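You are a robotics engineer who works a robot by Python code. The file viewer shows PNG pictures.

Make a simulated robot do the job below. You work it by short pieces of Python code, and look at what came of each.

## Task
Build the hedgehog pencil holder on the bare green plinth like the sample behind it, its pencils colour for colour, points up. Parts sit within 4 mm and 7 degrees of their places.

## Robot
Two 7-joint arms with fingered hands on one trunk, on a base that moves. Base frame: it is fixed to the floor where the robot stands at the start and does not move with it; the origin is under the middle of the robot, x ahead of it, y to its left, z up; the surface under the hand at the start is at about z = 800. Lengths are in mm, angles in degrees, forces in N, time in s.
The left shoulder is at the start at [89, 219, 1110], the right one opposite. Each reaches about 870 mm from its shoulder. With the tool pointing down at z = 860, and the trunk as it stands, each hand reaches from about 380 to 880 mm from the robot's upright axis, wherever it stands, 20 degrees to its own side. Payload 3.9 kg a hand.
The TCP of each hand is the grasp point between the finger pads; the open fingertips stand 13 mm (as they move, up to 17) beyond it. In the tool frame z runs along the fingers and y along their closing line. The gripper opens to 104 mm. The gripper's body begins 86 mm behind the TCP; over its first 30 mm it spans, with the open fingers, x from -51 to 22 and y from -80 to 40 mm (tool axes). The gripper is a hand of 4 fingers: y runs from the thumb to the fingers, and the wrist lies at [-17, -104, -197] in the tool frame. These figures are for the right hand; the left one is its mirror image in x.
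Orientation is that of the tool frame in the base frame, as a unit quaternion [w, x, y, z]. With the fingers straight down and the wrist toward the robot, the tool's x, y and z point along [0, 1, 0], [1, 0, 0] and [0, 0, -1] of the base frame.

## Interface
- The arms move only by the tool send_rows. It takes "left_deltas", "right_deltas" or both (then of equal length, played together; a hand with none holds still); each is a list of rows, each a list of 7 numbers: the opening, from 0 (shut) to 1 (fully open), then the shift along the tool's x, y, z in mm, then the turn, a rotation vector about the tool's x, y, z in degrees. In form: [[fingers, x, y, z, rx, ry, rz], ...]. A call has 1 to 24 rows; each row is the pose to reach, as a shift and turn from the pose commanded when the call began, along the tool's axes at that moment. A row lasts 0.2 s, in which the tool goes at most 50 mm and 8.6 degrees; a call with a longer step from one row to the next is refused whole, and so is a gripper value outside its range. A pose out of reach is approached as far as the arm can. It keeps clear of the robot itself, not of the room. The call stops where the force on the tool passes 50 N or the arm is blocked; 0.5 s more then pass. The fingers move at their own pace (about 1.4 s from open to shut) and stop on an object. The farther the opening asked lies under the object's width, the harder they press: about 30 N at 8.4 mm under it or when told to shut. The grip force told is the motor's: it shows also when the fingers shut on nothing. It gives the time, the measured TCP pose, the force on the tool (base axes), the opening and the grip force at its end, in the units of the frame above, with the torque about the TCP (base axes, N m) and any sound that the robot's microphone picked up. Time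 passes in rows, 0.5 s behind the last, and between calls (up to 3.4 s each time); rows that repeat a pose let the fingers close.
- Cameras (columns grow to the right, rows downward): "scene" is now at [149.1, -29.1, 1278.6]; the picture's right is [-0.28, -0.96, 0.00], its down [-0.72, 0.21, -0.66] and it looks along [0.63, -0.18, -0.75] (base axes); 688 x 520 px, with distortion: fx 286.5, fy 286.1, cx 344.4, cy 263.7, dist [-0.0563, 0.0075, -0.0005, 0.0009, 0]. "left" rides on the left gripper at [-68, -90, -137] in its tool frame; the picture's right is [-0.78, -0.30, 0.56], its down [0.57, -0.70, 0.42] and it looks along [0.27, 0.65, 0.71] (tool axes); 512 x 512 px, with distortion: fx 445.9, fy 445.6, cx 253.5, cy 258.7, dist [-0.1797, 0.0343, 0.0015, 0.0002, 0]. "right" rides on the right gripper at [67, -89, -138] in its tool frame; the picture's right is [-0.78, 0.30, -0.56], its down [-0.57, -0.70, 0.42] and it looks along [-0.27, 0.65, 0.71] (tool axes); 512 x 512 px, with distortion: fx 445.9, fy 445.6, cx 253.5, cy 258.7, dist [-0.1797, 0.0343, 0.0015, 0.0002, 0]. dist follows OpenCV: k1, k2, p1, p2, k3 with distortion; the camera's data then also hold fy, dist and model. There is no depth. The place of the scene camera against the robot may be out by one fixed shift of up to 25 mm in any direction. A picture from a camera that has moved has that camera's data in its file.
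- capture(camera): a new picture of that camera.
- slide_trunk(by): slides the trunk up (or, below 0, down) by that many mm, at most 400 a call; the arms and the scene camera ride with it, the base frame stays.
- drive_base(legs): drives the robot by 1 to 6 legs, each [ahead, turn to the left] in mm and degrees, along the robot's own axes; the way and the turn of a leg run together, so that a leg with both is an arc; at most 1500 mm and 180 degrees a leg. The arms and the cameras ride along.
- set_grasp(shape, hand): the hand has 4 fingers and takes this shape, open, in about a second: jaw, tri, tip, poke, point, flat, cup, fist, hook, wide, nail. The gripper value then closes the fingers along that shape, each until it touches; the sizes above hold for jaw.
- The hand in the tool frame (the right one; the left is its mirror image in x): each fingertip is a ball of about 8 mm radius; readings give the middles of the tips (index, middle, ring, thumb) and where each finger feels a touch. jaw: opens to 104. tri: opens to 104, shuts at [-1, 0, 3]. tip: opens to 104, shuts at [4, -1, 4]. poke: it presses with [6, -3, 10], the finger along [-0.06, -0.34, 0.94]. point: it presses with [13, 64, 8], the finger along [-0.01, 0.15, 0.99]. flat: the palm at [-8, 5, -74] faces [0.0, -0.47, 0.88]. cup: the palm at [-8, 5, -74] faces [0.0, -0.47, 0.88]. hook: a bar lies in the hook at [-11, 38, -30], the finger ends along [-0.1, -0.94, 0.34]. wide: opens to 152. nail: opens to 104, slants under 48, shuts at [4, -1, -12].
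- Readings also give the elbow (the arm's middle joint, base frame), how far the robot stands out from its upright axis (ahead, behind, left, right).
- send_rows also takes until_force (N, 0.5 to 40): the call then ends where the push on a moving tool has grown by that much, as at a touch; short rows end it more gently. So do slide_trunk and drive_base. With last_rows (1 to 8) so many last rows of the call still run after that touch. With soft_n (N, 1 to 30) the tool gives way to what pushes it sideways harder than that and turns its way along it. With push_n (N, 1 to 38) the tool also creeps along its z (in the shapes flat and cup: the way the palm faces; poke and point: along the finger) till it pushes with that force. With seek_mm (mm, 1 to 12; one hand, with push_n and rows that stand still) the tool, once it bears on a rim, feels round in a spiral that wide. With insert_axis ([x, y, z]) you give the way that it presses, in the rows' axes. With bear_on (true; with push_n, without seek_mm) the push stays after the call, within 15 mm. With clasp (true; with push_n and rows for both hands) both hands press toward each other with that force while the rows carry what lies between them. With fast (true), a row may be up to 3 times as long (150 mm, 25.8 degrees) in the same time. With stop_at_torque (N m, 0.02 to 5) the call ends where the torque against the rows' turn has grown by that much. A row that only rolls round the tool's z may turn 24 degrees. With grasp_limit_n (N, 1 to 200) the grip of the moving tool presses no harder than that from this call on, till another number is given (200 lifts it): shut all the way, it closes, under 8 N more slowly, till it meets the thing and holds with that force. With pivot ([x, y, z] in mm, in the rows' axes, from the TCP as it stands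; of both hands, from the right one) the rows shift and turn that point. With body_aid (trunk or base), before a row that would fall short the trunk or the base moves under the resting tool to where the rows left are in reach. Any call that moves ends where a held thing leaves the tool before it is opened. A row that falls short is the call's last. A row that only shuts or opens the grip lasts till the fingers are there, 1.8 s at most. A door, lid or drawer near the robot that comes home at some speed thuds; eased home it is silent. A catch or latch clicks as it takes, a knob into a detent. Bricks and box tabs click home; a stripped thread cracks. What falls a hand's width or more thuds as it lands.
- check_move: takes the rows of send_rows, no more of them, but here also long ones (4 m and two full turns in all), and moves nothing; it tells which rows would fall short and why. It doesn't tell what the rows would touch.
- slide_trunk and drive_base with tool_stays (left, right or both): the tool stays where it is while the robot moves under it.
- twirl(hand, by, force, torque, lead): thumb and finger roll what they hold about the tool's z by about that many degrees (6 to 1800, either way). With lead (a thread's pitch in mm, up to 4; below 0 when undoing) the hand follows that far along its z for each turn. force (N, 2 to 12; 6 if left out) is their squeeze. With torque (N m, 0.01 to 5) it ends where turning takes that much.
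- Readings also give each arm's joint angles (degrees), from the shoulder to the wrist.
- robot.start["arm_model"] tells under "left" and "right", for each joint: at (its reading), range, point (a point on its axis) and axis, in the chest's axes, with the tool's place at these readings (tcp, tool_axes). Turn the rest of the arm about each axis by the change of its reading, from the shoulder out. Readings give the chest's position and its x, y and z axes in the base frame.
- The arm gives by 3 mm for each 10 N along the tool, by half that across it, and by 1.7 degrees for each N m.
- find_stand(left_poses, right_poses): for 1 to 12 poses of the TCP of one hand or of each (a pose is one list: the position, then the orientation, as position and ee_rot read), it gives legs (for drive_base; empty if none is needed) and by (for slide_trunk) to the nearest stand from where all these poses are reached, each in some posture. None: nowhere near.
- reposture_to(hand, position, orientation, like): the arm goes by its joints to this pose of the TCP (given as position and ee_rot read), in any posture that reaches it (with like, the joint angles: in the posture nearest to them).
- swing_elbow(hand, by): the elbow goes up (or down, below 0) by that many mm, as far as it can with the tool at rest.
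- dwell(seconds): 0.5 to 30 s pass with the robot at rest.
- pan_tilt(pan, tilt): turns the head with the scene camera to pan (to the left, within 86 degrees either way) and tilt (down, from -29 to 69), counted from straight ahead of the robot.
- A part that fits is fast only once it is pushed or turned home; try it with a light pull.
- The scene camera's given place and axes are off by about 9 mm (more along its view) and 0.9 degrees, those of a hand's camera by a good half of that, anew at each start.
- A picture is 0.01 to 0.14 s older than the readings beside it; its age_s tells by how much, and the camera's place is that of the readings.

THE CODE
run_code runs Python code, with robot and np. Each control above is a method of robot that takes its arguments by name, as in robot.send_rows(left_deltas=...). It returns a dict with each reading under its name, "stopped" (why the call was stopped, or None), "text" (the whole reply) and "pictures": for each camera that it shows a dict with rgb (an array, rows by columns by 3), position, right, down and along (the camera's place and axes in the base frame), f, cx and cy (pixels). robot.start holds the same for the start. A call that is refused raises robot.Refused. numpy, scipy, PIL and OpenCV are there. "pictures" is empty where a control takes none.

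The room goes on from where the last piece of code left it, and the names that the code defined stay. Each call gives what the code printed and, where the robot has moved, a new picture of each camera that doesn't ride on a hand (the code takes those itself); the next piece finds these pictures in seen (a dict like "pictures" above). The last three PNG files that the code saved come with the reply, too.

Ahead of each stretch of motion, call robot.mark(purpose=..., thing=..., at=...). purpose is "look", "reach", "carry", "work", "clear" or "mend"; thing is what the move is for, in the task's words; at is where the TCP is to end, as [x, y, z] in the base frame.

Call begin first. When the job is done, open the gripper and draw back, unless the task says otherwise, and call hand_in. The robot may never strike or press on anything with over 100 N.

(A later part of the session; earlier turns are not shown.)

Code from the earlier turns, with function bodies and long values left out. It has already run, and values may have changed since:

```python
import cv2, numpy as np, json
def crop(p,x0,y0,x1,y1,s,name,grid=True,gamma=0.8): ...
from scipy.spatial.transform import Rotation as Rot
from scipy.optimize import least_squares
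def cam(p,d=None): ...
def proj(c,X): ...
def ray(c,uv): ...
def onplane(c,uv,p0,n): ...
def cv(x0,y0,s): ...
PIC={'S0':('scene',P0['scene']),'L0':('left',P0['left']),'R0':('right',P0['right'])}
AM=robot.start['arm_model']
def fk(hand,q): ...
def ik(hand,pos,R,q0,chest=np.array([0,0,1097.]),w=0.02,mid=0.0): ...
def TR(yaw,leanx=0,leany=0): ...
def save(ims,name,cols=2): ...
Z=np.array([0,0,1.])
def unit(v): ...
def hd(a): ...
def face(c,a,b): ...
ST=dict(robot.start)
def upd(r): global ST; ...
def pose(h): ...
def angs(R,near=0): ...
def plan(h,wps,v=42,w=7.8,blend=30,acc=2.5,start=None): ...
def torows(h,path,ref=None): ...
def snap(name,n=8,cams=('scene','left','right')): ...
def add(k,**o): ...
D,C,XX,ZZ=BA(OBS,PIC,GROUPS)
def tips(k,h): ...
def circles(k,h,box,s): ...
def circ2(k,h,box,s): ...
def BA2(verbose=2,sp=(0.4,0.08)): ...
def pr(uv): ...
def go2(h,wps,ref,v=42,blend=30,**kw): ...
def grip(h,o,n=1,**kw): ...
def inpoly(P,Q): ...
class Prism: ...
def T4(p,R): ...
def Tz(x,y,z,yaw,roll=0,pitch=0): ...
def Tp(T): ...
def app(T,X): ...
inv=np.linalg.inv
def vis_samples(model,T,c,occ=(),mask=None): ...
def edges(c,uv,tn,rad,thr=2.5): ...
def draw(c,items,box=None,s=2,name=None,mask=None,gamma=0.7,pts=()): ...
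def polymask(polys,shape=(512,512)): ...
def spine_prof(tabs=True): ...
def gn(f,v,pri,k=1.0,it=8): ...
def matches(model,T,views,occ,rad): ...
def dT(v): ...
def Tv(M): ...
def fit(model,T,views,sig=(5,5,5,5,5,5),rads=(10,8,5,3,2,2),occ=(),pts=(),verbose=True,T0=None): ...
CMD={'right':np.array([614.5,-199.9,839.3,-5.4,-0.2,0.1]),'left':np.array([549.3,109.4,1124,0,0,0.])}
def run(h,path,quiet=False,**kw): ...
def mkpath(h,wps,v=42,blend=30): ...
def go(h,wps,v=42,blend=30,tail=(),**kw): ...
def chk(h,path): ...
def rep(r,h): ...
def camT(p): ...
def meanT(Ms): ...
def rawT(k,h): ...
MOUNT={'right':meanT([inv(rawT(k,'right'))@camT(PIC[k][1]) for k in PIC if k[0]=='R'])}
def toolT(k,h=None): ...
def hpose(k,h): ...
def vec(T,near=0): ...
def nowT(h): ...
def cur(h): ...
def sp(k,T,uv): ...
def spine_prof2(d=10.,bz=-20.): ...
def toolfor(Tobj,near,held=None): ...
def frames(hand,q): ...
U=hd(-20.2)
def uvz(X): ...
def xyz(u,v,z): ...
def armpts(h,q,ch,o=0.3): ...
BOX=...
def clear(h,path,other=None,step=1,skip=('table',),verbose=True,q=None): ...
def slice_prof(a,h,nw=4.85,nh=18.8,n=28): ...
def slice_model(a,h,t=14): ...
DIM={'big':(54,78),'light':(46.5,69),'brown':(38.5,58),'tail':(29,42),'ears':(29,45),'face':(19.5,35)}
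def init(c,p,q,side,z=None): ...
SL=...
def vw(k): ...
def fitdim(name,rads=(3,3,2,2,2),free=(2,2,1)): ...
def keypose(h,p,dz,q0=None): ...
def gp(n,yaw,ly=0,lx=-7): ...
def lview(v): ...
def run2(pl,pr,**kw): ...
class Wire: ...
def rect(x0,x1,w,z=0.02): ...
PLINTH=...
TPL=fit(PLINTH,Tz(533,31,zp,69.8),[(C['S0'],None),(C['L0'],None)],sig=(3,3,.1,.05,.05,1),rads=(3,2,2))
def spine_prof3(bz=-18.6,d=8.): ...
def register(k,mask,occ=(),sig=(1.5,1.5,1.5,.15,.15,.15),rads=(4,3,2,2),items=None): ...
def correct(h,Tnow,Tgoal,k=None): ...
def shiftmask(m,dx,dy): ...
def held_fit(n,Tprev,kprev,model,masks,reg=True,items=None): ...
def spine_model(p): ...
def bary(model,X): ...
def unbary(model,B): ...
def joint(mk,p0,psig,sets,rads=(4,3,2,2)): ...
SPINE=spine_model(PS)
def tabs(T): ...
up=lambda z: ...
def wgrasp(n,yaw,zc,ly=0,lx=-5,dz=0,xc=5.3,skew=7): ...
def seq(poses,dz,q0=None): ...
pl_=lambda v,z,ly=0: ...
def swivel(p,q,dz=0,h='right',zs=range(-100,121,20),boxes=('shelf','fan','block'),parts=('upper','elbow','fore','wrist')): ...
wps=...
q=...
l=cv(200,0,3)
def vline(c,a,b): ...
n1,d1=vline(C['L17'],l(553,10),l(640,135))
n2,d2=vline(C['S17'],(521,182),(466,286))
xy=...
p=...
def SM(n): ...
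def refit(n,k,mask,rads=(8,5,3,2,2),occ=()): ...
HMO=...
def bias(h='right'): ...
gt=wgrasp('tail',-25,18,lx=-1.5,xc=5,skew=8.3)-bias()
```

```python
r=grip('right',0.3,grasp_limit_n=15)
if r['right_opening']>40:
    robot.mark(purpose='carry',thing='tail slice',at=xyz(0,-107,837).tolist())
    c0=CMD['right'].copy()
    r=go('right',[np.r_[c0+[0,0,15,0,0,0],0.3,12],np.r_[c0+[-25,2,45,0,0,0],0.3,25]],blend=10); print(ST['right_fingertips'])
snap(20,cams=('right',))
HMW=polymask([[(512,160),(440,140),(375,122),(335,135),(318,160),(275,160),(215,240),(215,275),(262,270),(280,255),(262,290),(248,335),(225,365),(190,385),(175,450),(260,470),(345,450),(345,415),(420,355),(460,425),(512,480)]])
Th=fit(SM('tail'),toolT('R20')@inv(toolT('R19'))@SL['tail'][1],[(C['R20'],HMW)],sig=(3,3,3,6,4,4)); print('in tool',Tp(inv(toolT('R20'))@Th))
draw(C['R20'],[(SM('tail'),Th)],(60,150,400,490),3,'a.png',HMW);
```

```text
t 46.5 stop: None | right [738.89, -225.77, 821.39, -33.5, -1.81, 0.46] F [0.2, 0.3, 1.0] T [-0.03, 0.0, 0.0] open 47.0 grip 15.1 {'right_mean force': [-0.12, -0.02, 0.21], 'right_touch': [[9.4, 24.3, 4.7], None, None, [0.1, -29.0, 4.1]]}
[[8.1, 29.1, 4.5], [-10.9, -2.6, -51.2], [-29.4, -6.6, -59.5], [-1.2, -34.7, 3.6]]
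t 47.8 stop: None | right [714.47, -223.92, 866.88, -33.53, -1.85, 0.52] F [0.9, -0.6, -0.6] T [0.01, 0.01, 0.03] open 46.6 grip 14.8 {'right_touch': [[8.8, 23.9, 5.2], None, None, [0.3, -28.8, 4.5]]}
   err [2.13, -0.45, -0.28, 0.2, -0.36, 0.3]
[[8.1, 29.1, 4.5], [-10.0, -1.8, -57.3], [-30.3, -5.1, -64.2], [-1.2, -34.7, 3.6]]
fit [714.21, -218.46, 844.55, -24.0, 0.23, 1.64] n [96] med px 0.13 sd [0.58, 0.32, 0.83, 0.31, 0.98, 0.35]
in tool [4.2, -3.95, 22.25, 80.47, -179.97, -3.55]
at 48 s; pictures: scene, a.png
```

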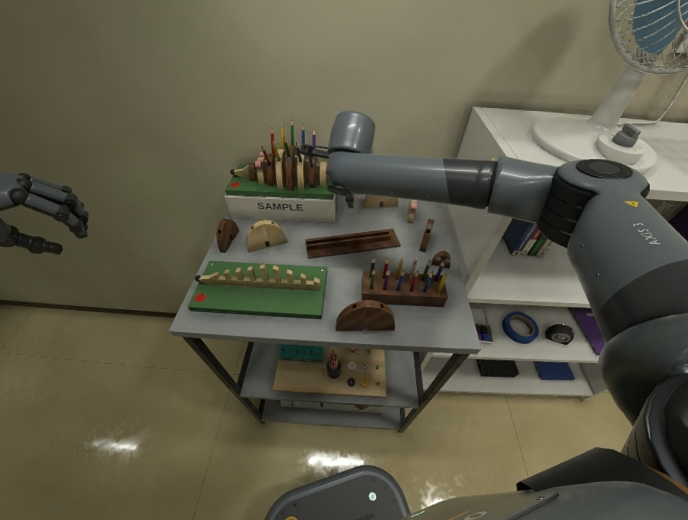

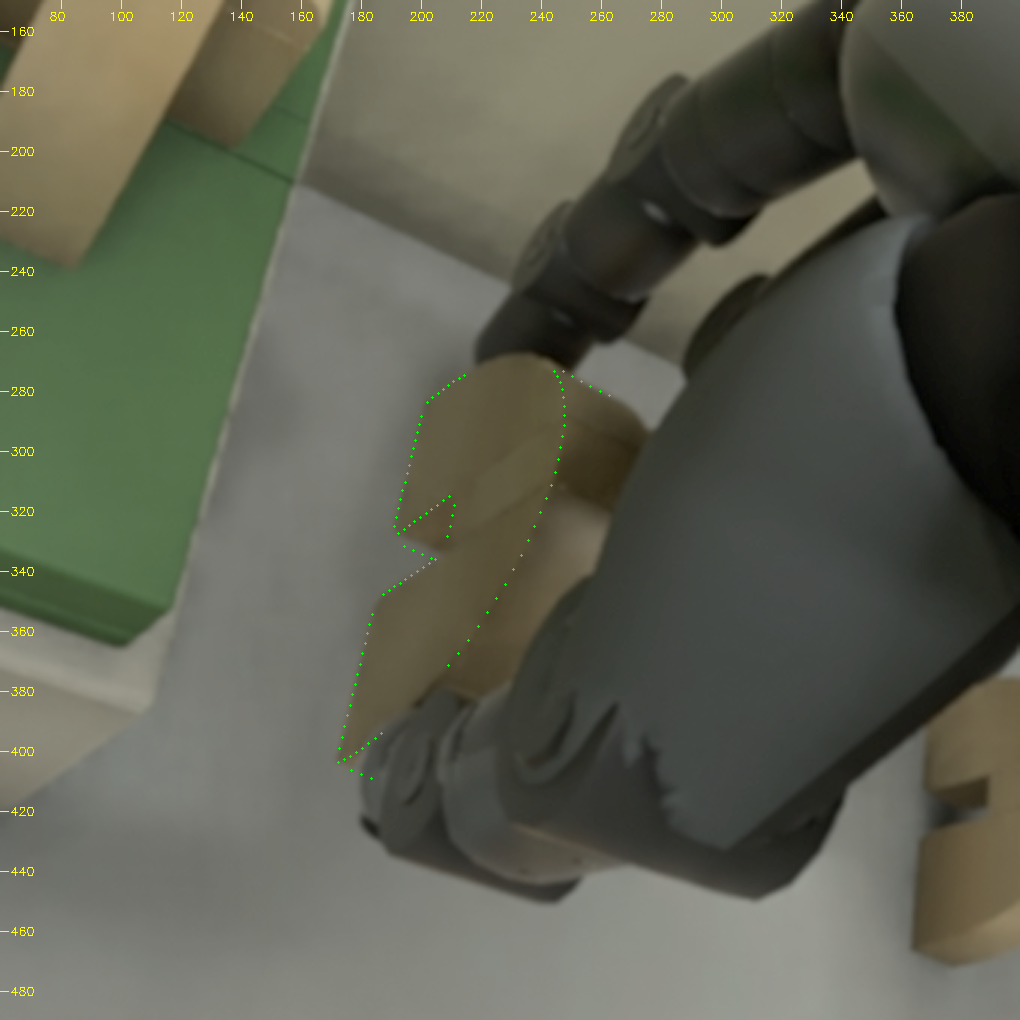

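```python
TSP=TPL@T4([9.8,-0.1,20],np.eye(3))
def gapT(i,dz=0): "i=0 tail ... 7 face"; return TSP@Tz((i-4.5)*25.05,0,-20+dz,-90)
def camTk(k): return T4(C[k]['t'],C[k]['R'])
def target(h,Tobj_goal,held,near): return vec(Tobj_goal@inv(held),near)
HELD=inv(toolT('R20'))@Th
t=target('right',gapT(0,43),HELD,-27); print(t)
p=mkpath('right',[np.r_[660,-185,895,t[3:],0.3],np.r_[t[0]+15,t[1]-5,t[2]+18,t[3:],0.3],np.r_[t,0.3]],blend=[60,20]); chk('right',p); clear('right',p[::2])
r=run('right',p); print(ST['right_joint angles'],ST['right_elbow'])
snap(21)
Th=toolT('R21')@HELD
draw(C['R21'],[(SM('tail'),Th),(SPINE,TSP),(PLINTH,TPL)],None,2,'a.png',HMW);
save([draw(C['L21'],[(SM('tail'),Th),(SPINE,TSP),(PLINTH,TPL)],(340,60,490,240),4),draw(C['S21'],[(SM('tail'),Th),(SPINE,TSP),(PLINTH,TPL)],(270,220,345,310),8)],'b.png')
```

```text
[497.8 -70.7 880.4 -29.5  -3.5   0.6]
9 rows: every row is in reach
right ik err 0.0 q [ 86.4  55.  -91.7 132.4  51.  -96.1 128.2] elbow [ 335.2 -369.  1147.1] {'wall': (66, 'idx', 0), 'shelf': (21, 'elbow', 0), 'fan': (62, 'upper', 2), 'sbox': (14, 'idxtip', 1), 'shog': (32, 'idx', 1), 'spen': (45, 'cam', 0), 'block': (59, 'ring', 4)}
t 50.1 stop: None | right [499.6, -71.85, 877.39, -29.68, -3.75, 0.77] F [0.0, 0.3, -1.1] T [0.01, -0.02, -0.02] open 47.0 grip 15.0 {'right_touch': [[9.4, 23.2, 5.0], None, None, [0.5, -28.8, 4.2]]}
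   err [1.75, -1.11, -3.0, -0.21, -0.25, 0.21]
[69.6, 51.3, -77.1, 130.9, 41.8, -106.0, 120.0] [330.0, -375.5, 1070.5]
at 50 s; pictures: scene, a.png, b.png
```

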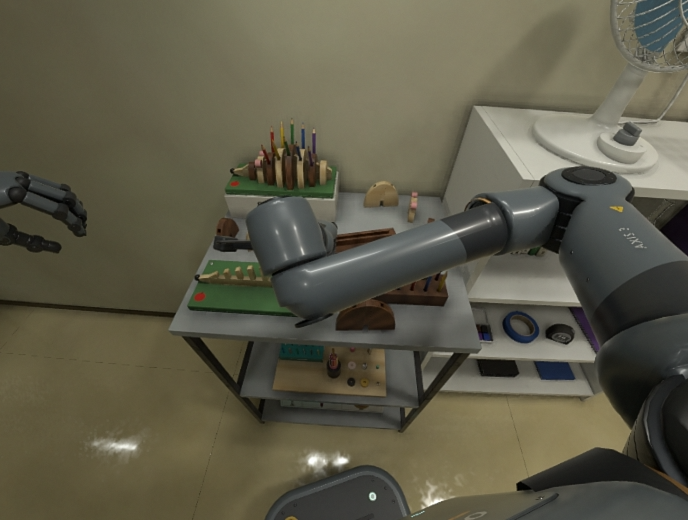

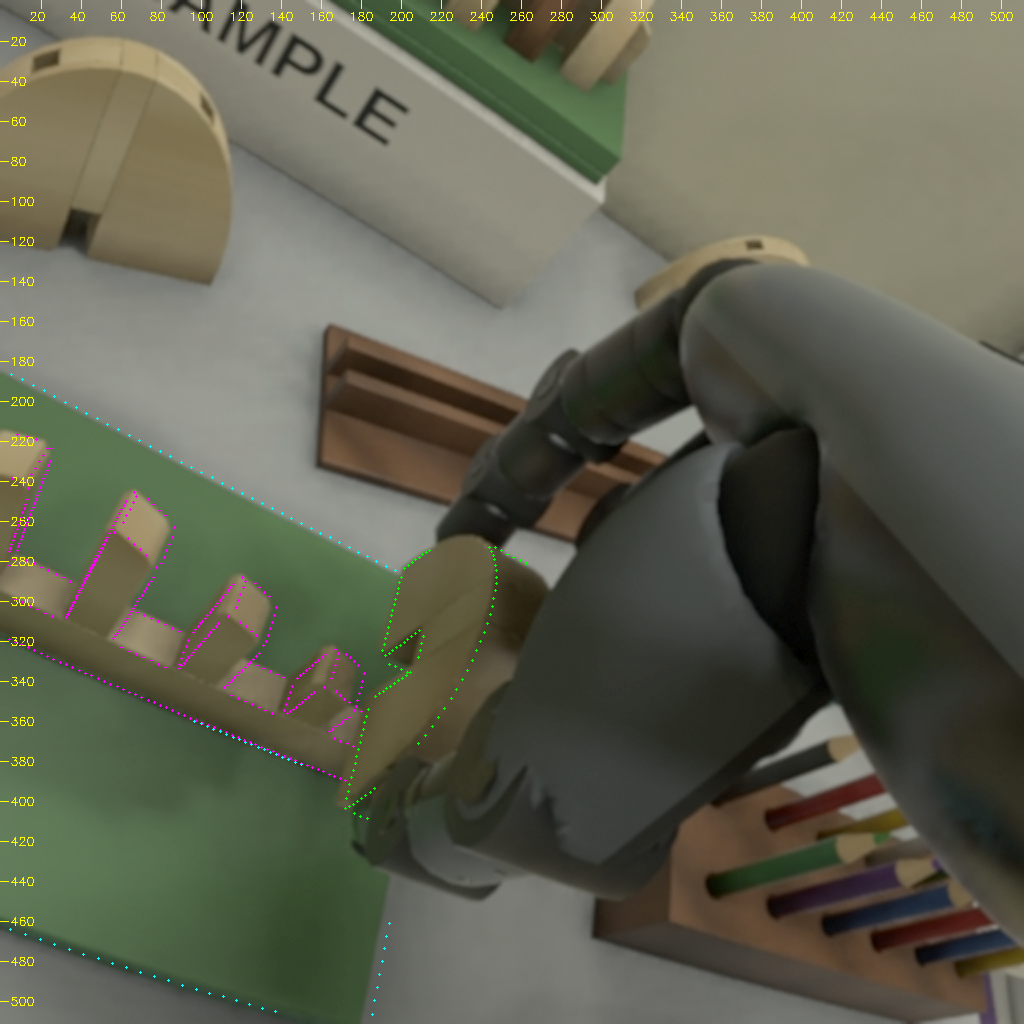

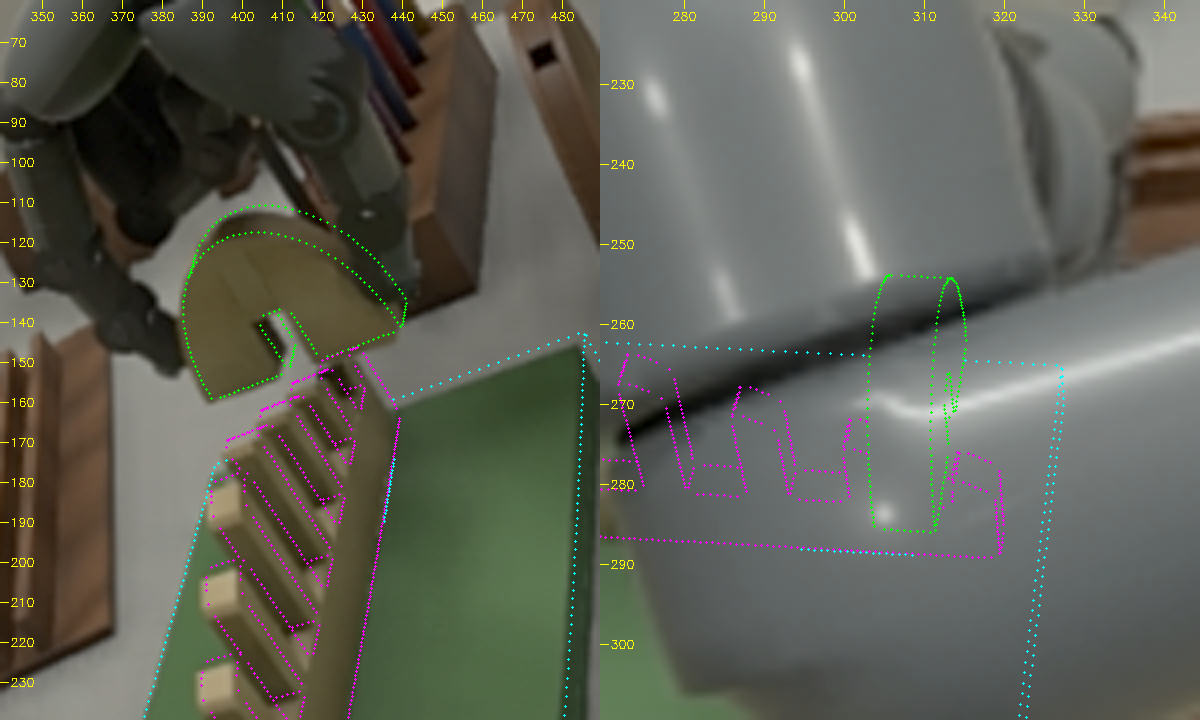

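```python
FIX=[(PLINTH,TPL),(SPINE,TSP)]
MLH=polymask([[(0,0),(0,512),(330,512),(330,390),(300,370),(292,280),(270,230),(240,185),(190,165),(120,140),(0,140)]])
def measure(n,model,Tguess,mR,mL=None,useS=None,sig=(3,3,3,5,4,4),rads=(6,4,3,2,2)):
    mL=MLH if mL is None else (mL|MLH); views=[]
    H=inv(camTk('R%s'%n))@Tguess
    for k,m in (('R',mR),('L',mL))+((('S',useS),) if useS is not None else ()):
        kk=k+str(n); C[kk]=cam(PIC[kk][1],D[PIC[kk][0]]); register(kk,m,[(model,camTk('R%s'%n)@H)],items=FIX,rads=(6,4,3,2,2),sig=(2,2,2,.15,.15,.15)); views.append((C[kk],m))
    return fit(model,camTk('R%s'%n)@H,views,sig=sig,rads=rads,occ=FIX)
def rel(i,T): M=inv(gapT(i))@T; print('  gap',i,'du,dv,dz,yaw,roll(about u),pitch(about v)',Tp(M)); return M
Th=measure(21,SM('tail'),Th,HMW); rel(0,Th)
save([draw(C['R21'],[(SM('tail'),Th)]+FIX,(60,230,300,430),3,None,HMW),draw(C['L21'],[(SM('tail'),Th)]+FIX,(360,90,480,190),6)],'a.png')
```

```text
reg R21 [2.04, 0.63, -2.77, 0.1, 0.05, 0.02] n 440 med 0.25
reg L21 [0.11, -1.27, -2.53, 0.14, 0.01, 0.01] n 1079 med 0.14
fit [499.25, -67.06, 856.16, -21.55, 1.13, -1.12] n [108, 183] med px 0.18 sd [0.28, 0.17, 0.3, 0.25, 0.71, 0.25]
  gap 0 du,dv,dz,yaw,roll(about u),pitch(about v) [1.88, -0.85, 41.19, -1.59, 1.12, -1.12]
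at 50 s; pictures: a.png
```

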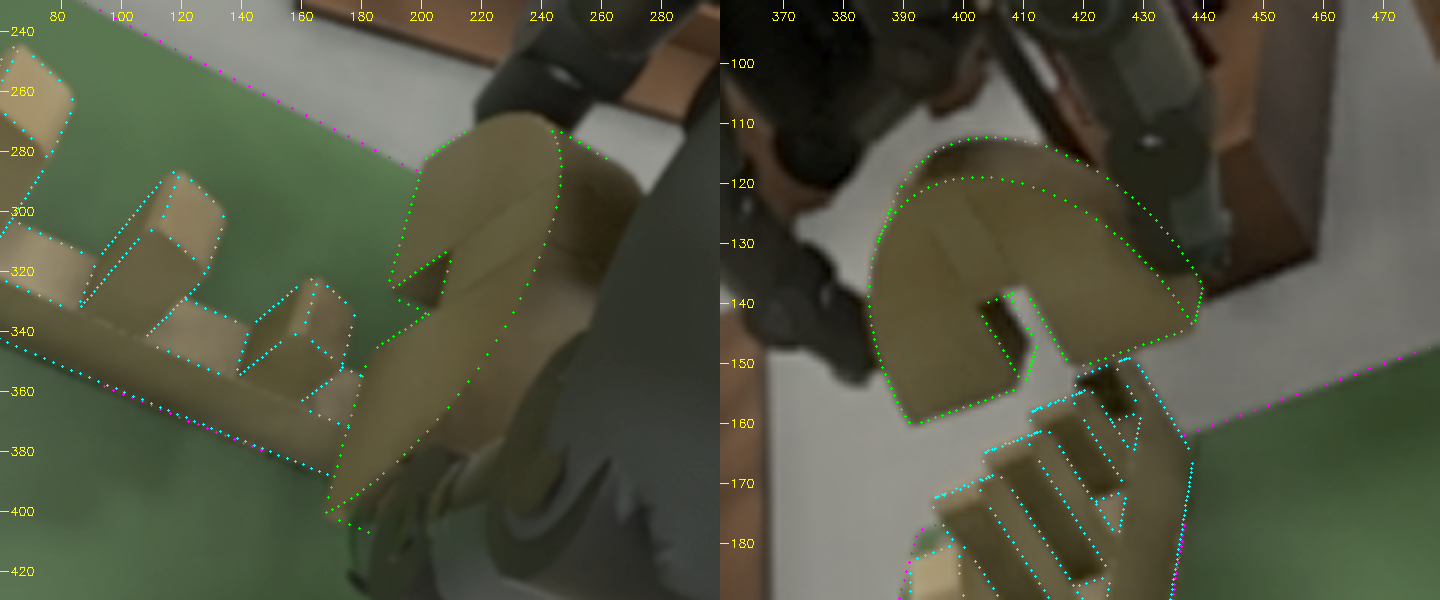

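```python
t=correct('right',Th,gapT(0,22.5)); c0=CMD['right'].copy(); Hc=inv(camTk('R21'))@Th
r=go('right',[np.r_[t[:2],t[2]+10,t[3:],0.3],np.r_[t,0.3]],v=12,blend=4)
def remeasure(n,model,Hc,mR,**kw):
    snap(n,cams=('left','right')); T=measure(n,model,camTk('R%s'%n)@Hc,mR,**kw); return T,inv(camTk('R%s'%n))@T
Th,Hc=remeasure(22,SM('tail'),Hc,HMW); rel(0,Th);
```

```text
t 50.9 stop: None | right [499.66, -69.97, 858.85, -27.82, -2.6, -0.52] F [0.3, 0.1, -0.2] T [-0.01, 0.0, 0.02] open 46.8 grip 15.0 {'right_touch': [[9.1, 23.9, 5.5], None, None, [1.0, -29.1, 4.2]]}
   err [2.59, -0.92, -2.92, 0.06, -0.06, 0.19]
reg R22 [2.35, 1.64, -2.76, 0.09, 0.09, 0.01] n 437 med 0.26
reg L22 [0.24, -1.14, -2.25, 0.14, 0.0, 0.02] n 1051 med 0.15
fit [497.63, -65.98, 837.34, -19.66, -0.09, 0.19] n [94, 145] med px 0.21 sd [0.34, 0.2, 0.35, 0.28, 0.91, 0.29]
  gap 0 du,dv,dz,yaw,roll(about u),pitch(about v) [-0.0, -0.38, 22.36, 0.29, -0.09, 0.19]
at 51 s; pictures: scene
```

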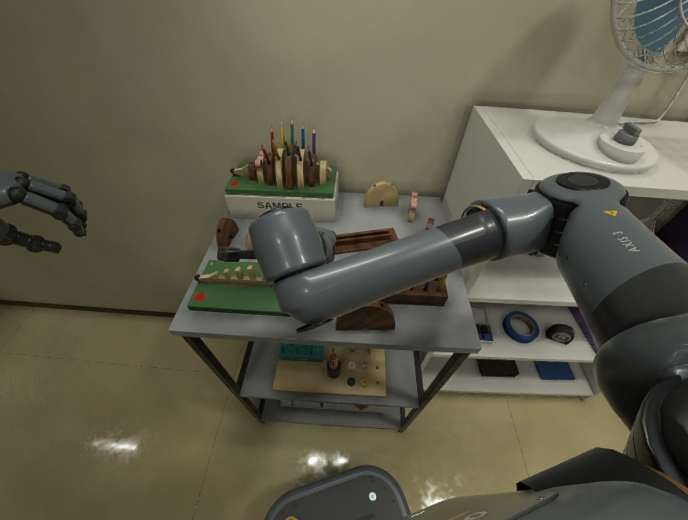

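```python
robot.mark(purpose='work',thing='tail slice into its gap',at=(CMD['right'][:3]-[0,0,22]).tolist())
def lower(t,depth,o,step=3.5,until=7,h='right',axis=None,first=1):
    d=np.r_[(-Z if axis is None else axis),0,0,0]; n=int(np.ceil(depth/step))
    return run(h,[np.r_[t+d*depth*s,o] for s in np.linspace(0,1,n+1)[first:]],until_force=until)
t=correct('right',Th,gapT(0,22.4))
r=lower(t,28,0.3)
Th,Hc=remeasure(23,SM('tail'),Hc,HMW); rel(0,Th)
save([draw(C['R23'],[(SM('tail'),Th)]+FIX,(60,230,300,430),3,None,HMW),crop(C['L23']['rgb'],360,90,480,190,6,'tmp0.jpg',gamma=0.6)],'a.png')
```

```text
t 53.3 stop: stopped in row 8 (right hand): the force on the tool changed by as much as was asked; the commanded pose now lies on the row's line, as far along as the tool got | right [501.18, -67.24, 837.65, -28.09, -2.8, -0.33] F [-1.3, -0.4, 2.3] T [0.05, 0.09, 0.03] open 46.7 grip 15.3 {'right_touch': [[8.6, 23.8, 4.9], None, None, [0.0, -28.5, 4.2]], 'stopped in row 8 (right hand)': "the force on the tool changed by as much as was asked; the commanded pose now lies on the row's line, as far along as the tool got"}
   err [0.0, 0.0, 0.0, 0.0, 0.0, 0.0]
reg R23 [-0.46, 0.52, 1.3, 0.1, 0.05, 0.05] n 201 med 0.50
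reg L23 [-0.21, -1.17, -1.69, 0.1, 0.06, 0.06] n 994 med 0.17
fit [503.01, -64.63, 810.37, -18.07, 1.02, 2.33] n [46, 72] med px 0.25 sd [0.96, 0.68, 0.54, 0.87, 2.43, 0.45]
  gap 0 du,dv,dz,yaw,roll(about u),pitch(about v) [4.59, 2.71, -4.61, 1.89, 1.01, 2.33]
at 53 s; pictures: scene, a.png
```

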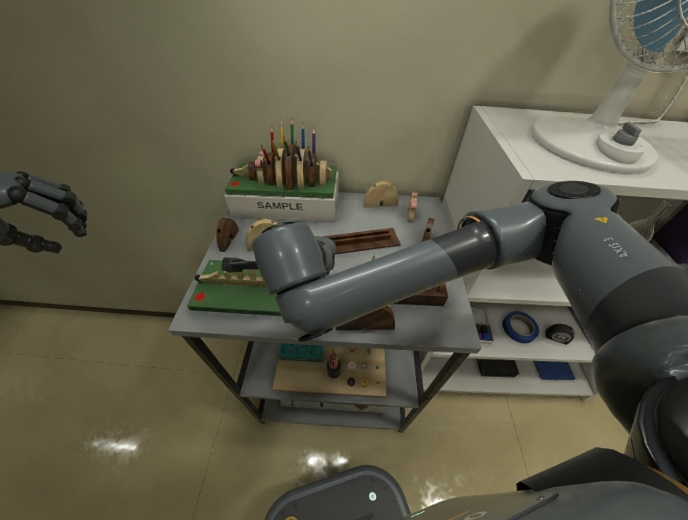

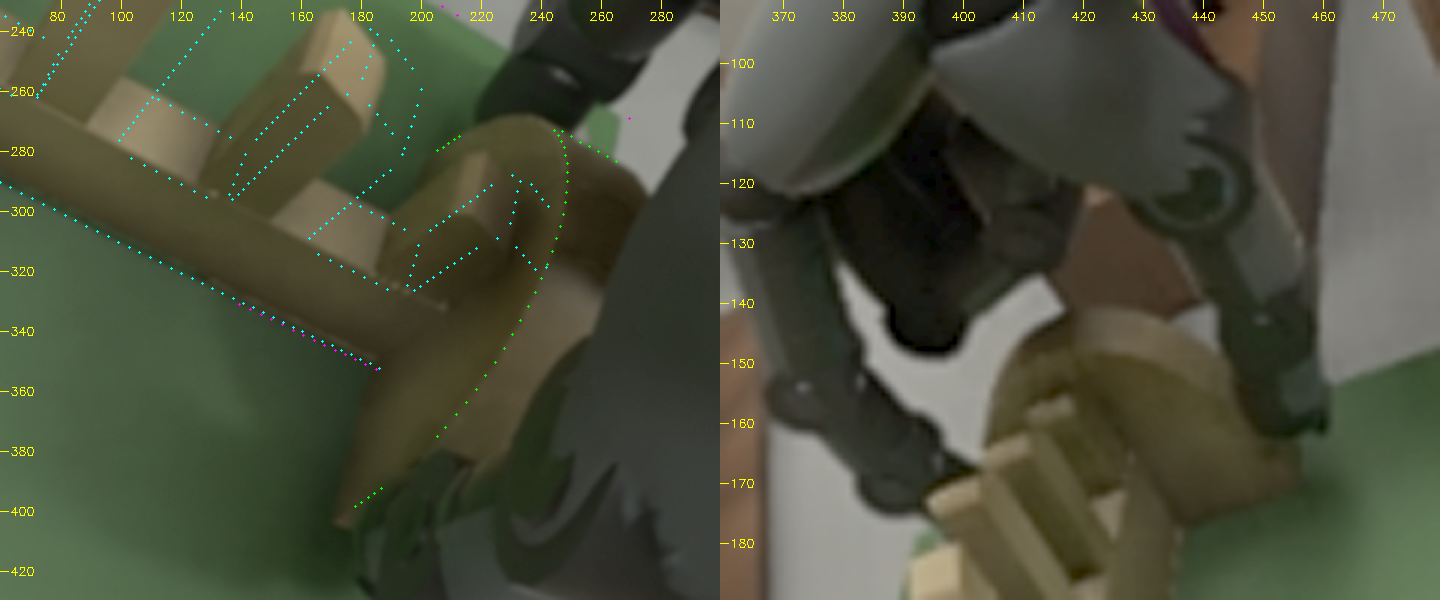

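```python
def register(k,mask,occ=(),sig=(2,2,2,.15,.15,.15),rads=(4,3,2,2),items=None,search=5,occ_cam=(),verbose=True):
    "corrects camera k so that the fixed things lie where they are known to; occ_cam: (model, pose in the camera) of what is held"
    c=C[k]; items=items or FIX; Tc=T4(c['t'],c['R']); v=np.zeros(6); sig=np.array(sig)
    def mk(v): T=Tc@dT(v); d=dict(c); d['t']=T[:3,3]; d['R']=T[:3,:3]; return d
    def oc(v,j): return list(occ)+[(m,Tc@dT(v)@H) for m,H in occ_cam]+[it for i,it in enumerate(items) if i!=j]
    if search:
        S=[vis_samples(m,T,c,oc(v,j),mask) for j,(m,T) in enumerate(items)]
        W=np.vstack([app(T,s[0]) for s,(m,T) in zip(S,items)]); W2=np.vstack([app(T,s[0]+0.3*s[1]) for s,(m,T) in zip(S,items)])
        tn=proj(c,W2)-proj(c,W); tn/=np.linalg.norm(tn,axis=1)[:,None]; g=cv2.GaussianBlur(c['rgb'].astype(np.float32),(0,0),1.0)
        gx=cv2.Sobel(g,cv2.CV_32F,1,0)/8; gy=cv2.Sobel(g,cv2.CV_32F,0,1)/8; best=-1
        for dx in np.arange(-search,search+.1,.5):
            for dy in np.arange(-search,search+.1,.5):
                for dz in (-3,0,3):
                    uv=np.clip(proj(mk(np.r_[dx,dy,dz,0,0,0]),W).round().astype(int),0,[g.shape[1]-1,g.shape[0]-1])
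                    e=np.linalg.norm(-gx[uv[:,1],uv[:,0]]*tn[:,1,None]+gy[uv[:,1],uv[:,0]]*tn[:,0,None],axis=1); s=np.minimum(e,7).mean()*(1-0.002*(dx*dx+dy*dy+dz*dz))
                    if s>best: best=s; v=np.r_[dx,dy,dz,0,0,0.]
    for rad in rads:
        cc=mk(v); Ms=[]
        for j,(m,T) in enumerate(items): Ms+=[(app(T,X),q,nr,w) for _,X,q,nr,w in matches(m,T,[(cc,mask)],oc(v,j),rad)]
        W,q,nr,w=[np.concatenate([m[i] for m in Ms]) for i in range(4)]
        f=lambda v:np.sum((proj(mk(v),W)-q)*nr,1)*w/0.6
        v,H=gn(f,v,lambda v:v/sig*3,max(0.9,rad/2))
    C[k]=mk(v); REG[k]=v
    if verbose: print('reg',k,np.round(v,2).tolist(),'n',len(w),'med %.2f'%(np.median(abs(f(v)))*.6))
REG={}
def measure(n,model,H,mR,mL=None,useS=None,sig=(3,3,3,5,4,4),rads=(6,4,3,2,2),useL=True):
    mL=MLH if mL is None else (mL|MLH); views=[]
    for k,m in (('R',mR),)+((('L',mL),) if useL else ())+((('S',useS),) if useS is not None else ()):
        kk=k+str(n); C[kk]=cam(PIC[kk][1],D[PIC[kk][0]])
        register(kk,m,**({'occ_cam':[(model,H)]} if k=='R' else {'occ':[(model,camTk('R%s'%n)@H)]})); views.append((C[kk],m))
    return fit(model,camTk('R%s'%n)@H,views,sig=sig,rads=rads,occ=FIX)
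def remeasure(n,model,Hc,mR,**kw):
    snap(n,cams=('left','right','scene')); T=measure(n,model,Hc,mR,**kw); return T,inv(camTk('R%s'%n))@T
Hc=inv(camTk('R22'))@gapT(0)@Tz(0,-0.38,22.36,0.29)
Th=measure(23,SM('tail'),Hc,HMW); rel(0,Th)
gb=wgrasp('brownR',-37,26,ly=14,lx=-1.5,xc=5.3,skew=7.3); print(gb)
c0=CMD['right'].copy()
wps=[np.r_[c0+[0,0,55,0,0,0],0.7],np.r_[530,-215,945,-35,-2,8,0.85],np.r_[gb+[0,8,62,0,0,0],0.9]]
p=mkpath('right',wps,blend=[35,70]); p[:,6]=np.maximum(p[:,6],0.62); chk('right',p); clear('right',p)
q=np.array(ST['right_joint angles'])
for pp in list(p[2::3])+[p[-1],gb]: q=swivel(pp,q)
```

```text
reg R23 [4.17, 2.6, -2.33, 0.01, 0.09, 0.07] n 460 med 0.28
reg L23 [-0.2, -1.16, -1.7, 0.11, 0.06, 0.06] n 1015 med 0.17
fit [497.81, -65.7, 816.14, -18.63, 0.85, 1.44] n [65, 128] med px 0.17 sd [0.44, 0.3, 0.4, 0.4, 1.22, 0.35]
  gap 0 du,dv,dz,yaw,roll(about u),pitch(about v) [0.07, -0.07, 1.16, 1.32, 0.85, 1.44]
[ 568.6 -364.9  827.4  -45.     0.3   14.1]
11 rows: every row is in reach
right ik err 0.0 q [ 55.3  97.9 -70.  126.4  47.8 -61.5 110.3] elbow [ 152.9 -499.2 1156.5] {'shelf': (6, 'palm', 10), 'fan': (64, 'upper', 2), 'block': (26, 'thumbtip', 6)}
   [507. -98. 904. -30.] [(1019, 60), (1039, 55), (1059, 53), (1079, 55), (1099, 61), (1119, 60), (1139, 61), (1159, 64), (1179, 67), (1199, 73), (1219, 80), (1239, 88)]
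   [ 530. -211.  934.  -35.] [(1051, 86), (1071, 88), (1091, 91), (1111, 97), (1131, 99), (1151, 100), (1171, 102), (1191, 104), (1211, 107), (1231, 111), (1251, 115), (1271, 121)]
   [ 559. -321.  904.  -42.] [(1060, 67), (1080, 67), (1100, 68), (1120, 68), (1140, 68), (1160, 68), (1180, 68), (1200, 67), (1220, 67), (1240, 66)]
   [ 569. -357.  889.  -45.] [(1057, 31), (1077, 31), (1097, 31), (1117, 31), (1137, 31), (1157, 31), (1177, 30), (1197, 30), (1217, 29), (1237, 29)]
   [ 569. -365.  827.  -45.] [(1029, 14), (1049, 15), (1069, 15), (1089, 15), (1109, 15), (1129, 16), (1149, 16), (1169, 16), (1189, 15), (1209, 15)]
at 53 s; pictures: scene
```

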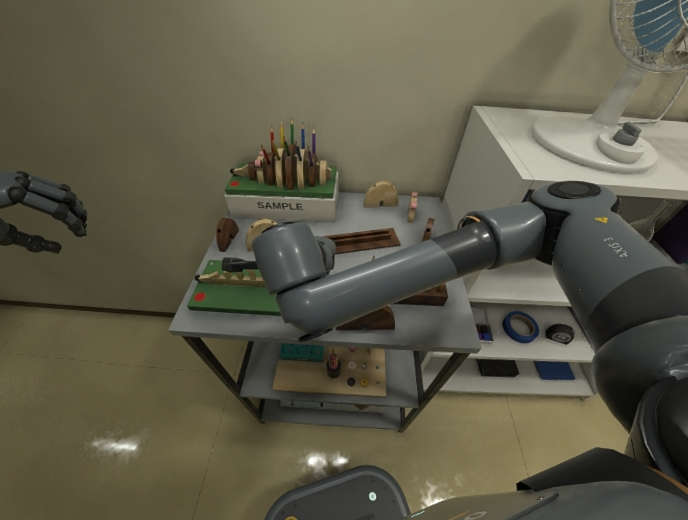

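```python
def trueT(k): return camTk(k)@inv(MOUNT['right']@dT(D['right']))
def sync(k,h='right'): old=CMD[h].copy(); CMD[h]=vec(trueT(k),CMD[h][3]); print('sync',np.round(CMD[h]-old,2).tolist())
print('slice in tool',Tp(MOUNT['right']@dT(D['right'])@Hc))
sync('R23')
gb=wgrasp('brownR',-37,26,ly=17,lx=-1.5,xc=5.3,skew=7.3)
c0=CMD['right'].copy()
wps=[np.r_[c0+[0,0,55,0,0,0],0.7],np.r_[530,-215,945,-35,-2,8,0.85],np.r_[gb+[0,8,62,0,0,0],0.88]]
p=mkpath('right',wps,blend=[35,70]); p[:,6]=np.maximum(p[:,6],0.6)
robot.mark(purpose='clear',thing='tail slice',at=(c0[:3]+[0,0,55]).tolist())
r=run('right',[np.r_[c0,0.6]])
robot.mark(purpose='reach',thing='brown slice for the purple pencils',at=gb[:3].tolist())
r=run('right',p); print(ST['right_fingertips'],ST['right_joint angles'],ST['right_elbow'])
snap(24)
for k,m in (('L24',MLH),('S24',None)): register(k,m,occ=[(SM('tail'),gapT(0))])
Tt=fit(SM('tail'),gapT(0),[(C['L24'],MLH),(C['S24'],None)],sig=(1,1,2,2,1,3),rads=(3,2,2),occ=FIX); rel(0,Tt)
refit('brownR','R24',HMO)
draw(C['R24'],[(SM('brownR'),SL['brownR'][1])],None,2,'a.png',HMO);
```

```text
slice in tool [4.83, -2.75, 24.14, 81.84, -179.07, -2.63]
sync [-3.89, -2.71, 3.0, -0.09, -0.08, -0.01]
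t 54.8 stop: None | right [500.33, -68.04, 837.87, -28.14, -2.92, -0.34] F [-0.3, -0.3, 0.3] T [0.02, -0.01, -0.01] open 64.1 grip 0.1 {'right_mean force': [-0.22, -0.1, 0.9]}
   err [3.03, 1.92, -2.78, 0.04, -0.04, -0.0]
t 57.5 stop: None | right [571.38, -357.28, 886.54, -45.17, 0.8, 16.95] F [-0.8, -0.3, -0.4] T [-0.03, -0.05, -0.02] open 91.0 grip 0.1 {}
   err [2.85, -0.37, -2.59, -0.06, 0.06, -0.1]
[[12.7, 52.2, 4.0], [-11.0, -2.4, -46.2], [-29.5, -6.6, -54.0], [-1.1, -54.3, 2.8]] [46.0, 98.1, -61.0, 126.2, 46.9, -59.0, 110.8] [146.9, -502.2, 1146.7]
reg L24 [-0.45, -1.24, -1.85, 0.12, 0.07, 0.06] n 1008 med 0.16
reg S24 [0.09, -0.43, -0.78, 0.02, -0.02, -0.01] n 1162 med 0.09
fit [498.11, -65.26, 816.2, -19.57, 0.63, -0.25] n [134, 129] med px 0.11 sd [0.37, 0.64, 0.39, 0.99, 0.87, 1.31]
  gap 0 du,dv,dz,yaw,roll(about u),pitch(about v) [0.2, 0.45, 1.23, 0.38, 0.63, -0.26]
fit [573.6, -361.27, 799.82, -38.1, 0.02, -0.0] n [91] med px 0.09 sd [0.28, 0.14, 0.2, 0.09, 0.1, 0.38]
at 57 s; pictures: scene, a.png
```

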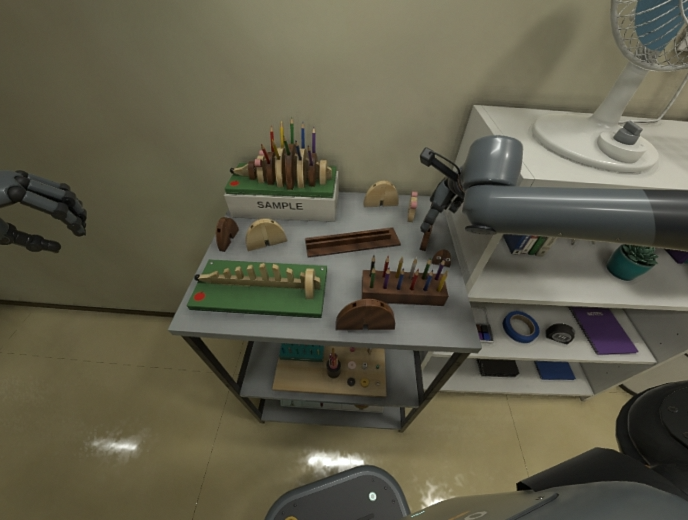

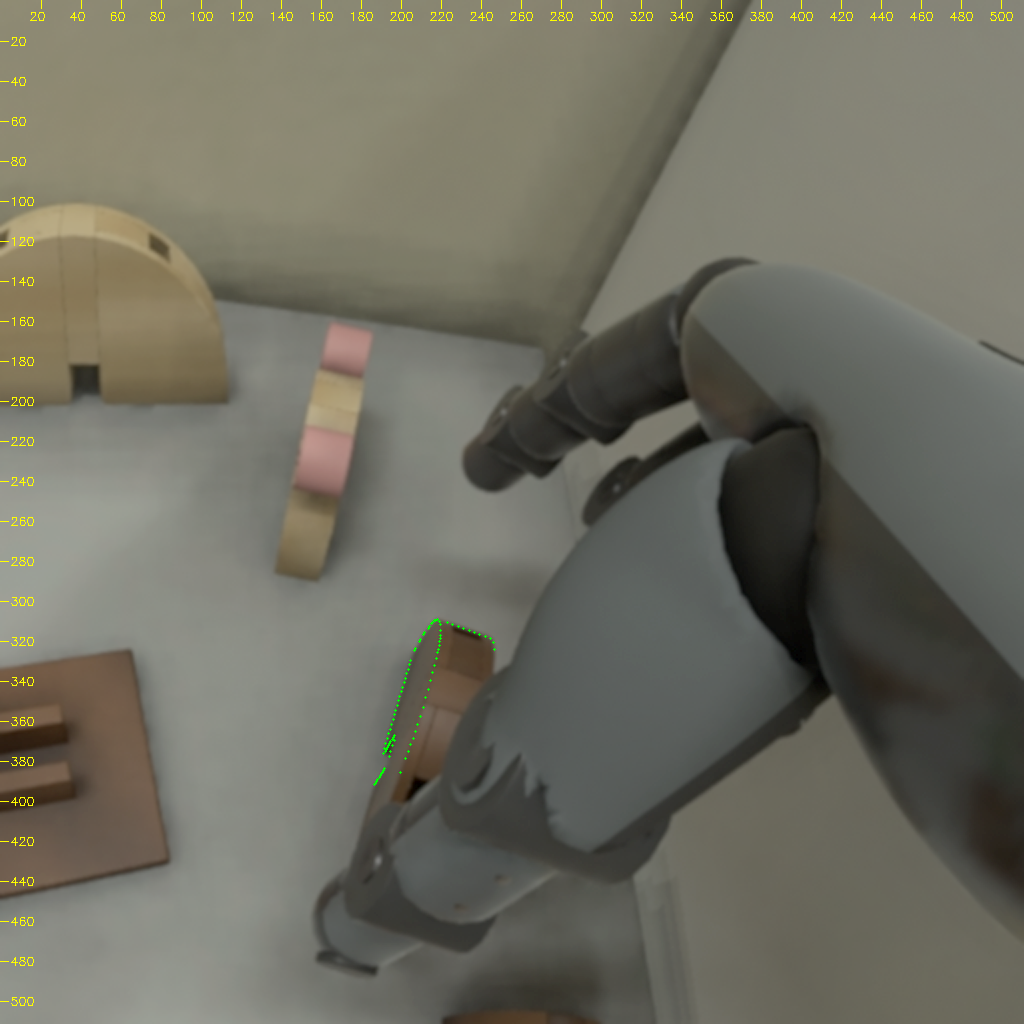

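```python
def at_cmd(k,w=0.75):
    "puts hand camera k at the commanded pose (a share w) rather than at the noisy reading"
    c=cam(PIC[k][1],D['right']); T=T4(CMD['right'][:3],TR(*CMD['right'][3:]))@MOUNT['right']@dT(D['right'])
    Tt=T4(c['t'],c['R'])@inv(MOUNT['right']@dT(D['right'])); c['t']=c['t']+w*(CMD['right'][:3]-Tt[:3,3]); C[k]=c
FIX=[(PLINTH,TPL),(SPINE,TSP),(SM('tail'),gapT(0,1.1))]
at_cmd('R24'); refit('brownR','R24',HMO); refit('ears','R24',HMO,rads=(5,3,2)); refit('lightB','R24',HMO,rads=(5,3,2))
gb=wgrasp('brownR',-37,25,ly=17,lx=-1.5,xc=5.0,skew=8.3); print(gb)
r=go('right',[np.r_[gb+[0,1,30,0,0,0],0.86,25],np.r_[gb,0.84,14]],blend=15)
snap(25,cams=('right',)); at_cmd('R25'); Tb_=fit(SM('brownR'),SL['brownR'][1],[(C['R25'],HMO)],sig=(4,4,.2,.1,.1,3)); print('in tool',Tp(inv(trueT('R25'))@Tb_),ST['right_fingertips'])
draw(C['R25'],[(SM('brownR'),Tb_)],(60,150,400,490),2,'a.png');
```

```text
fit [572.25, -361.92, 799.82, -38.01, 0.03, -0.0] n [92] med px 0.11 sd [0.29, 0.14, 0.2, 0.09, 0.1, 0.39]
fit [669.07, -369.29, 800.13, -27.96, 0.01, 0.0] n [152] med px 0.19 sd [0.34, 0.11, 0.2, 0.09, 0.1, 0.34]
fit [730.04, -309.14, 799.87, -101.3, -0.04, 0.01] n [136] med px 0.27 sd [0.16, 0.29, 0.2, 0.1, 0.1, 0.52]
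[ 568.2 -365.8  826.2  -46.7    1.    17. ]
t 59.0 stop: None | right [570.34, -366.94, 823.07, -46.41, 0.73, 16.86] F [-0.5, -0.4, 0.7] T [-0.03, 0.03, 0.06] open 88.7 grip 0.0 {}
   err [2.17, -1.1, -3.15, 0.28, -0.31, -0.18]
fit [571.25, -362.96, 799.82, -37.88, 0.04, -0.0] n [74] med px 0.11 sd [0.84, 0.09, 0.2, 0.09, 0.1, 0.22]
in tool [-3.59, -0.21, 25.68, 81.84, 163.26, -1.74] [[10.6, 51.3, 4.5], [-11.0, -2.4, -46.2], [-30.7, -6.5, -53.0], [-0.1, -52.6, 2.6]]
at 59 s; pictures: scene, a.png
```

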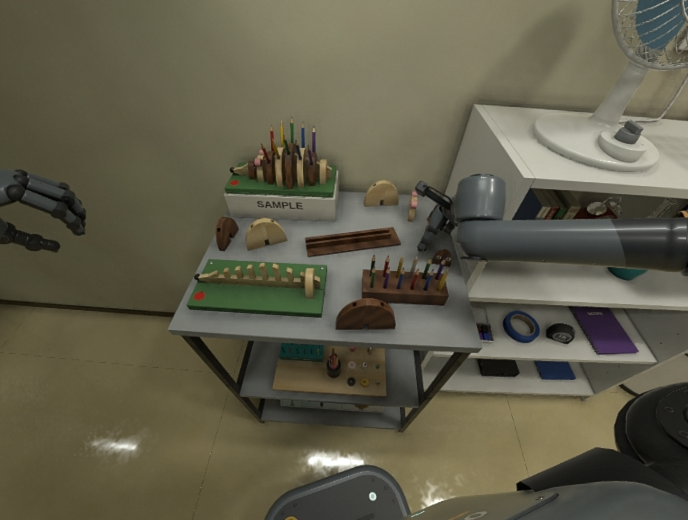

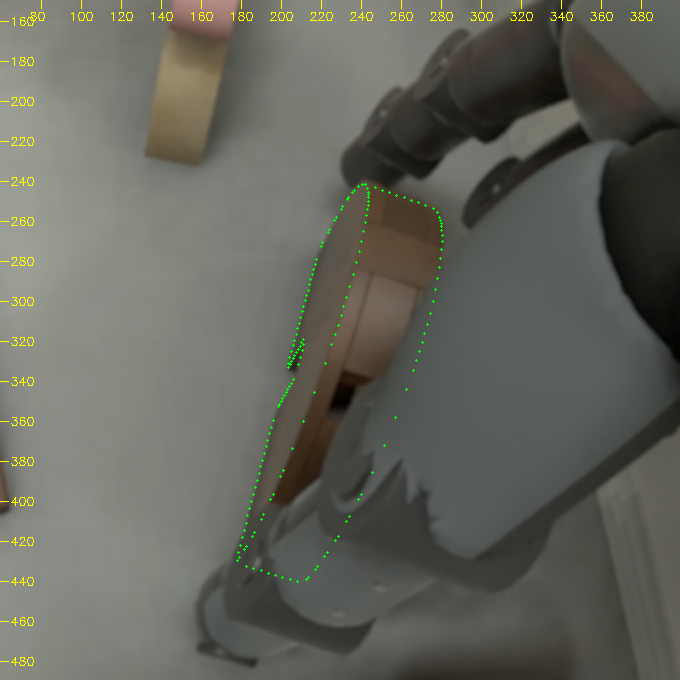

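```python
r=grip('right',0.5,grasp_limit_n=15)
assert r['right_opening']>55
snap(26,cams=('right',)); at_cmd('R26')
HMB=polymask([[(512,160),(440,140),(375,122),(335,135),(318,160),(275,160),(220,225),(220,250),(262,245),(285,250),(270,290),(245,335),(222,370),(185,395),(160,455),(260,485),(345,450),(345,415),(420,355),(460,425),(512,480)]])
Th=fit(SM('brownR'),Tb_@Tz(-2.5,0,0,0),[(C['R26'],HMB)],sig=(3,2,.5,2,2,3)); HELD=inv(trueT('R26'))@Th; print(Tp(HELD)); Hc=inv(camTk('R26'))@Th
t=target('right',gapT(1,51),HELD,-27); c0=CMD['right'].copy(); print(t)
robot.mark(purpose='carry',thing='brown slice for the purple pencils',at=(t[:3]-[0,0,50]).tolist())
p=mkpath('right',[np.r_[c0+[0,2,20,0,0,0],0.5,16],np.r_[c0+[5,25,95,3,0,0],0.5],np.r_[t[0]+25,t[1]-45,t[2]+28,t[3:],0.5],np.r_[t[0],t[1],t[2]+10,t[3:],0.5],np.r_[t,0.5,15]],blend=[10,50,30,8]); chk('right',p); clear('right',p[::2])
for pp in p[::2]: print(uvz(app(T4(pp[:3],TR(*pp[3:6]))@HELD,[[-38,0,0],[38,0,0]])).round(0).tolist())
r=run('right',p); print(ST['right_joint angles'],ST['right_elbow'])
Th,Hc=remeasure(27,SM('brownR'),Hc,HMB); rel(1,Th); sync('R27')
save([draw(C['R27'],[(SM('brownR'),Th)]+FIX,(60,200,320,460),3,None,HMB),draw(C['L27'],[(SM('brownR'),Th)]+FIX,(350,80,480,210),6)],'a.png')
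```

```text
t 60.3 stop: None | right [570.3, -367.08, 823.32, -46.43, 0.76, 16.87] F [0.9, 0.1, 0.3] T [0.03, 0.04, 0.01] open 68.8 grip 15.0 {'right_mean force': [0.06, -0.01, 0.29], 'right_touch': [[8.9, 36.2, 5.0], None, None, [-1.0, -37.4, 4.3]]}
[[9.7, 40.6, 4.3], [-11.0, -2.7, -51.2], [-29.6, -7.8, -58.5], [-1.5, -42.2, 3.1]]
fit [572.08, -364.28, 799.93, -37.24, 0.13, 0.32] n [90] med px 0.14 sd [0.61, 0.11, 0.49, 0.18, 1.2, 0.23]
[-3.84, 1.31, 25.53, 81.3, 163.34, -2.21]
[503.5 -44.8 891.5 -29.    0.4  16.8]
12 rows: every row is in reach
right ik err 0.0 q [ 62.9  56.4 -69.  135.7  37.7 -95.1 123.7] elbow [ 307.8 -404.1 1057. ] {'shelf': (-6, 'palm', 0), 'fan': (65, 'upper', 5), 'block': (23, 'thumbtip', 3)}
[[137.0, -345.0, 814.0], [209.0, -368.0, 813.0]]
[[132.0, -326.0, 876.0], [206.0, -346.0, 875.0]]
[[96.0, -263.0, 895.0], [170.0, -277.0, 895.0]]
[[54.0, -196.0, 895.0], [129.0, -203.0, 894.0]]
[[12.0, -128.0, 894.0], [88.0, -129.0, 894.0]]
[[-34.0, -81.0, 877.0], [42.0, -80.0, 877.0]]
t 63.1 stop: None | right [506.23, -44.37, 886.9, -29.08, 0.65, 16.6] F [-0.3, -0.3, -1.0] T [-0.02, 0.0, 0.02] open 68.3 grip 14.9 {'right_touch': [[10.3, 35.7, 4.6], None, None, [0.3, -37.7, 3.7]]}
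   err [2.69, 0.39, -4.65, -0.04, 0.24, -0.19]
[62.7, 55.5, -72.3, 134.5, 35.2, -93.6, 125.0] [308.9, -401.9, 1055.6]
reg R27 [2.83, 1.45, -3.39, -0.02, 0.04, -0.0] n 521 med 0.21
reg L27 [-0.4, -1.06, -2.11, 0.13, 0.06, 0.03] n 1064 med 0.16
fit [505.17, -42.81, 863.99, -20.2, 0.48, -0.07] n [91, 168] med px 0.21 sd [0.33, 0.11, 0.25, 0.17, 0.75, 0.24]
  gap 1 du,dv,dz,yaw,roll(about u),pitch(about v) [-0.83, -1.08, 49.01, -0.24, 0.48, -0.07]
sync [-0.86, -1.19, -1.93, -0.07, 0.24, -0.23]
at 63 s; pictures: scene, a.png
```

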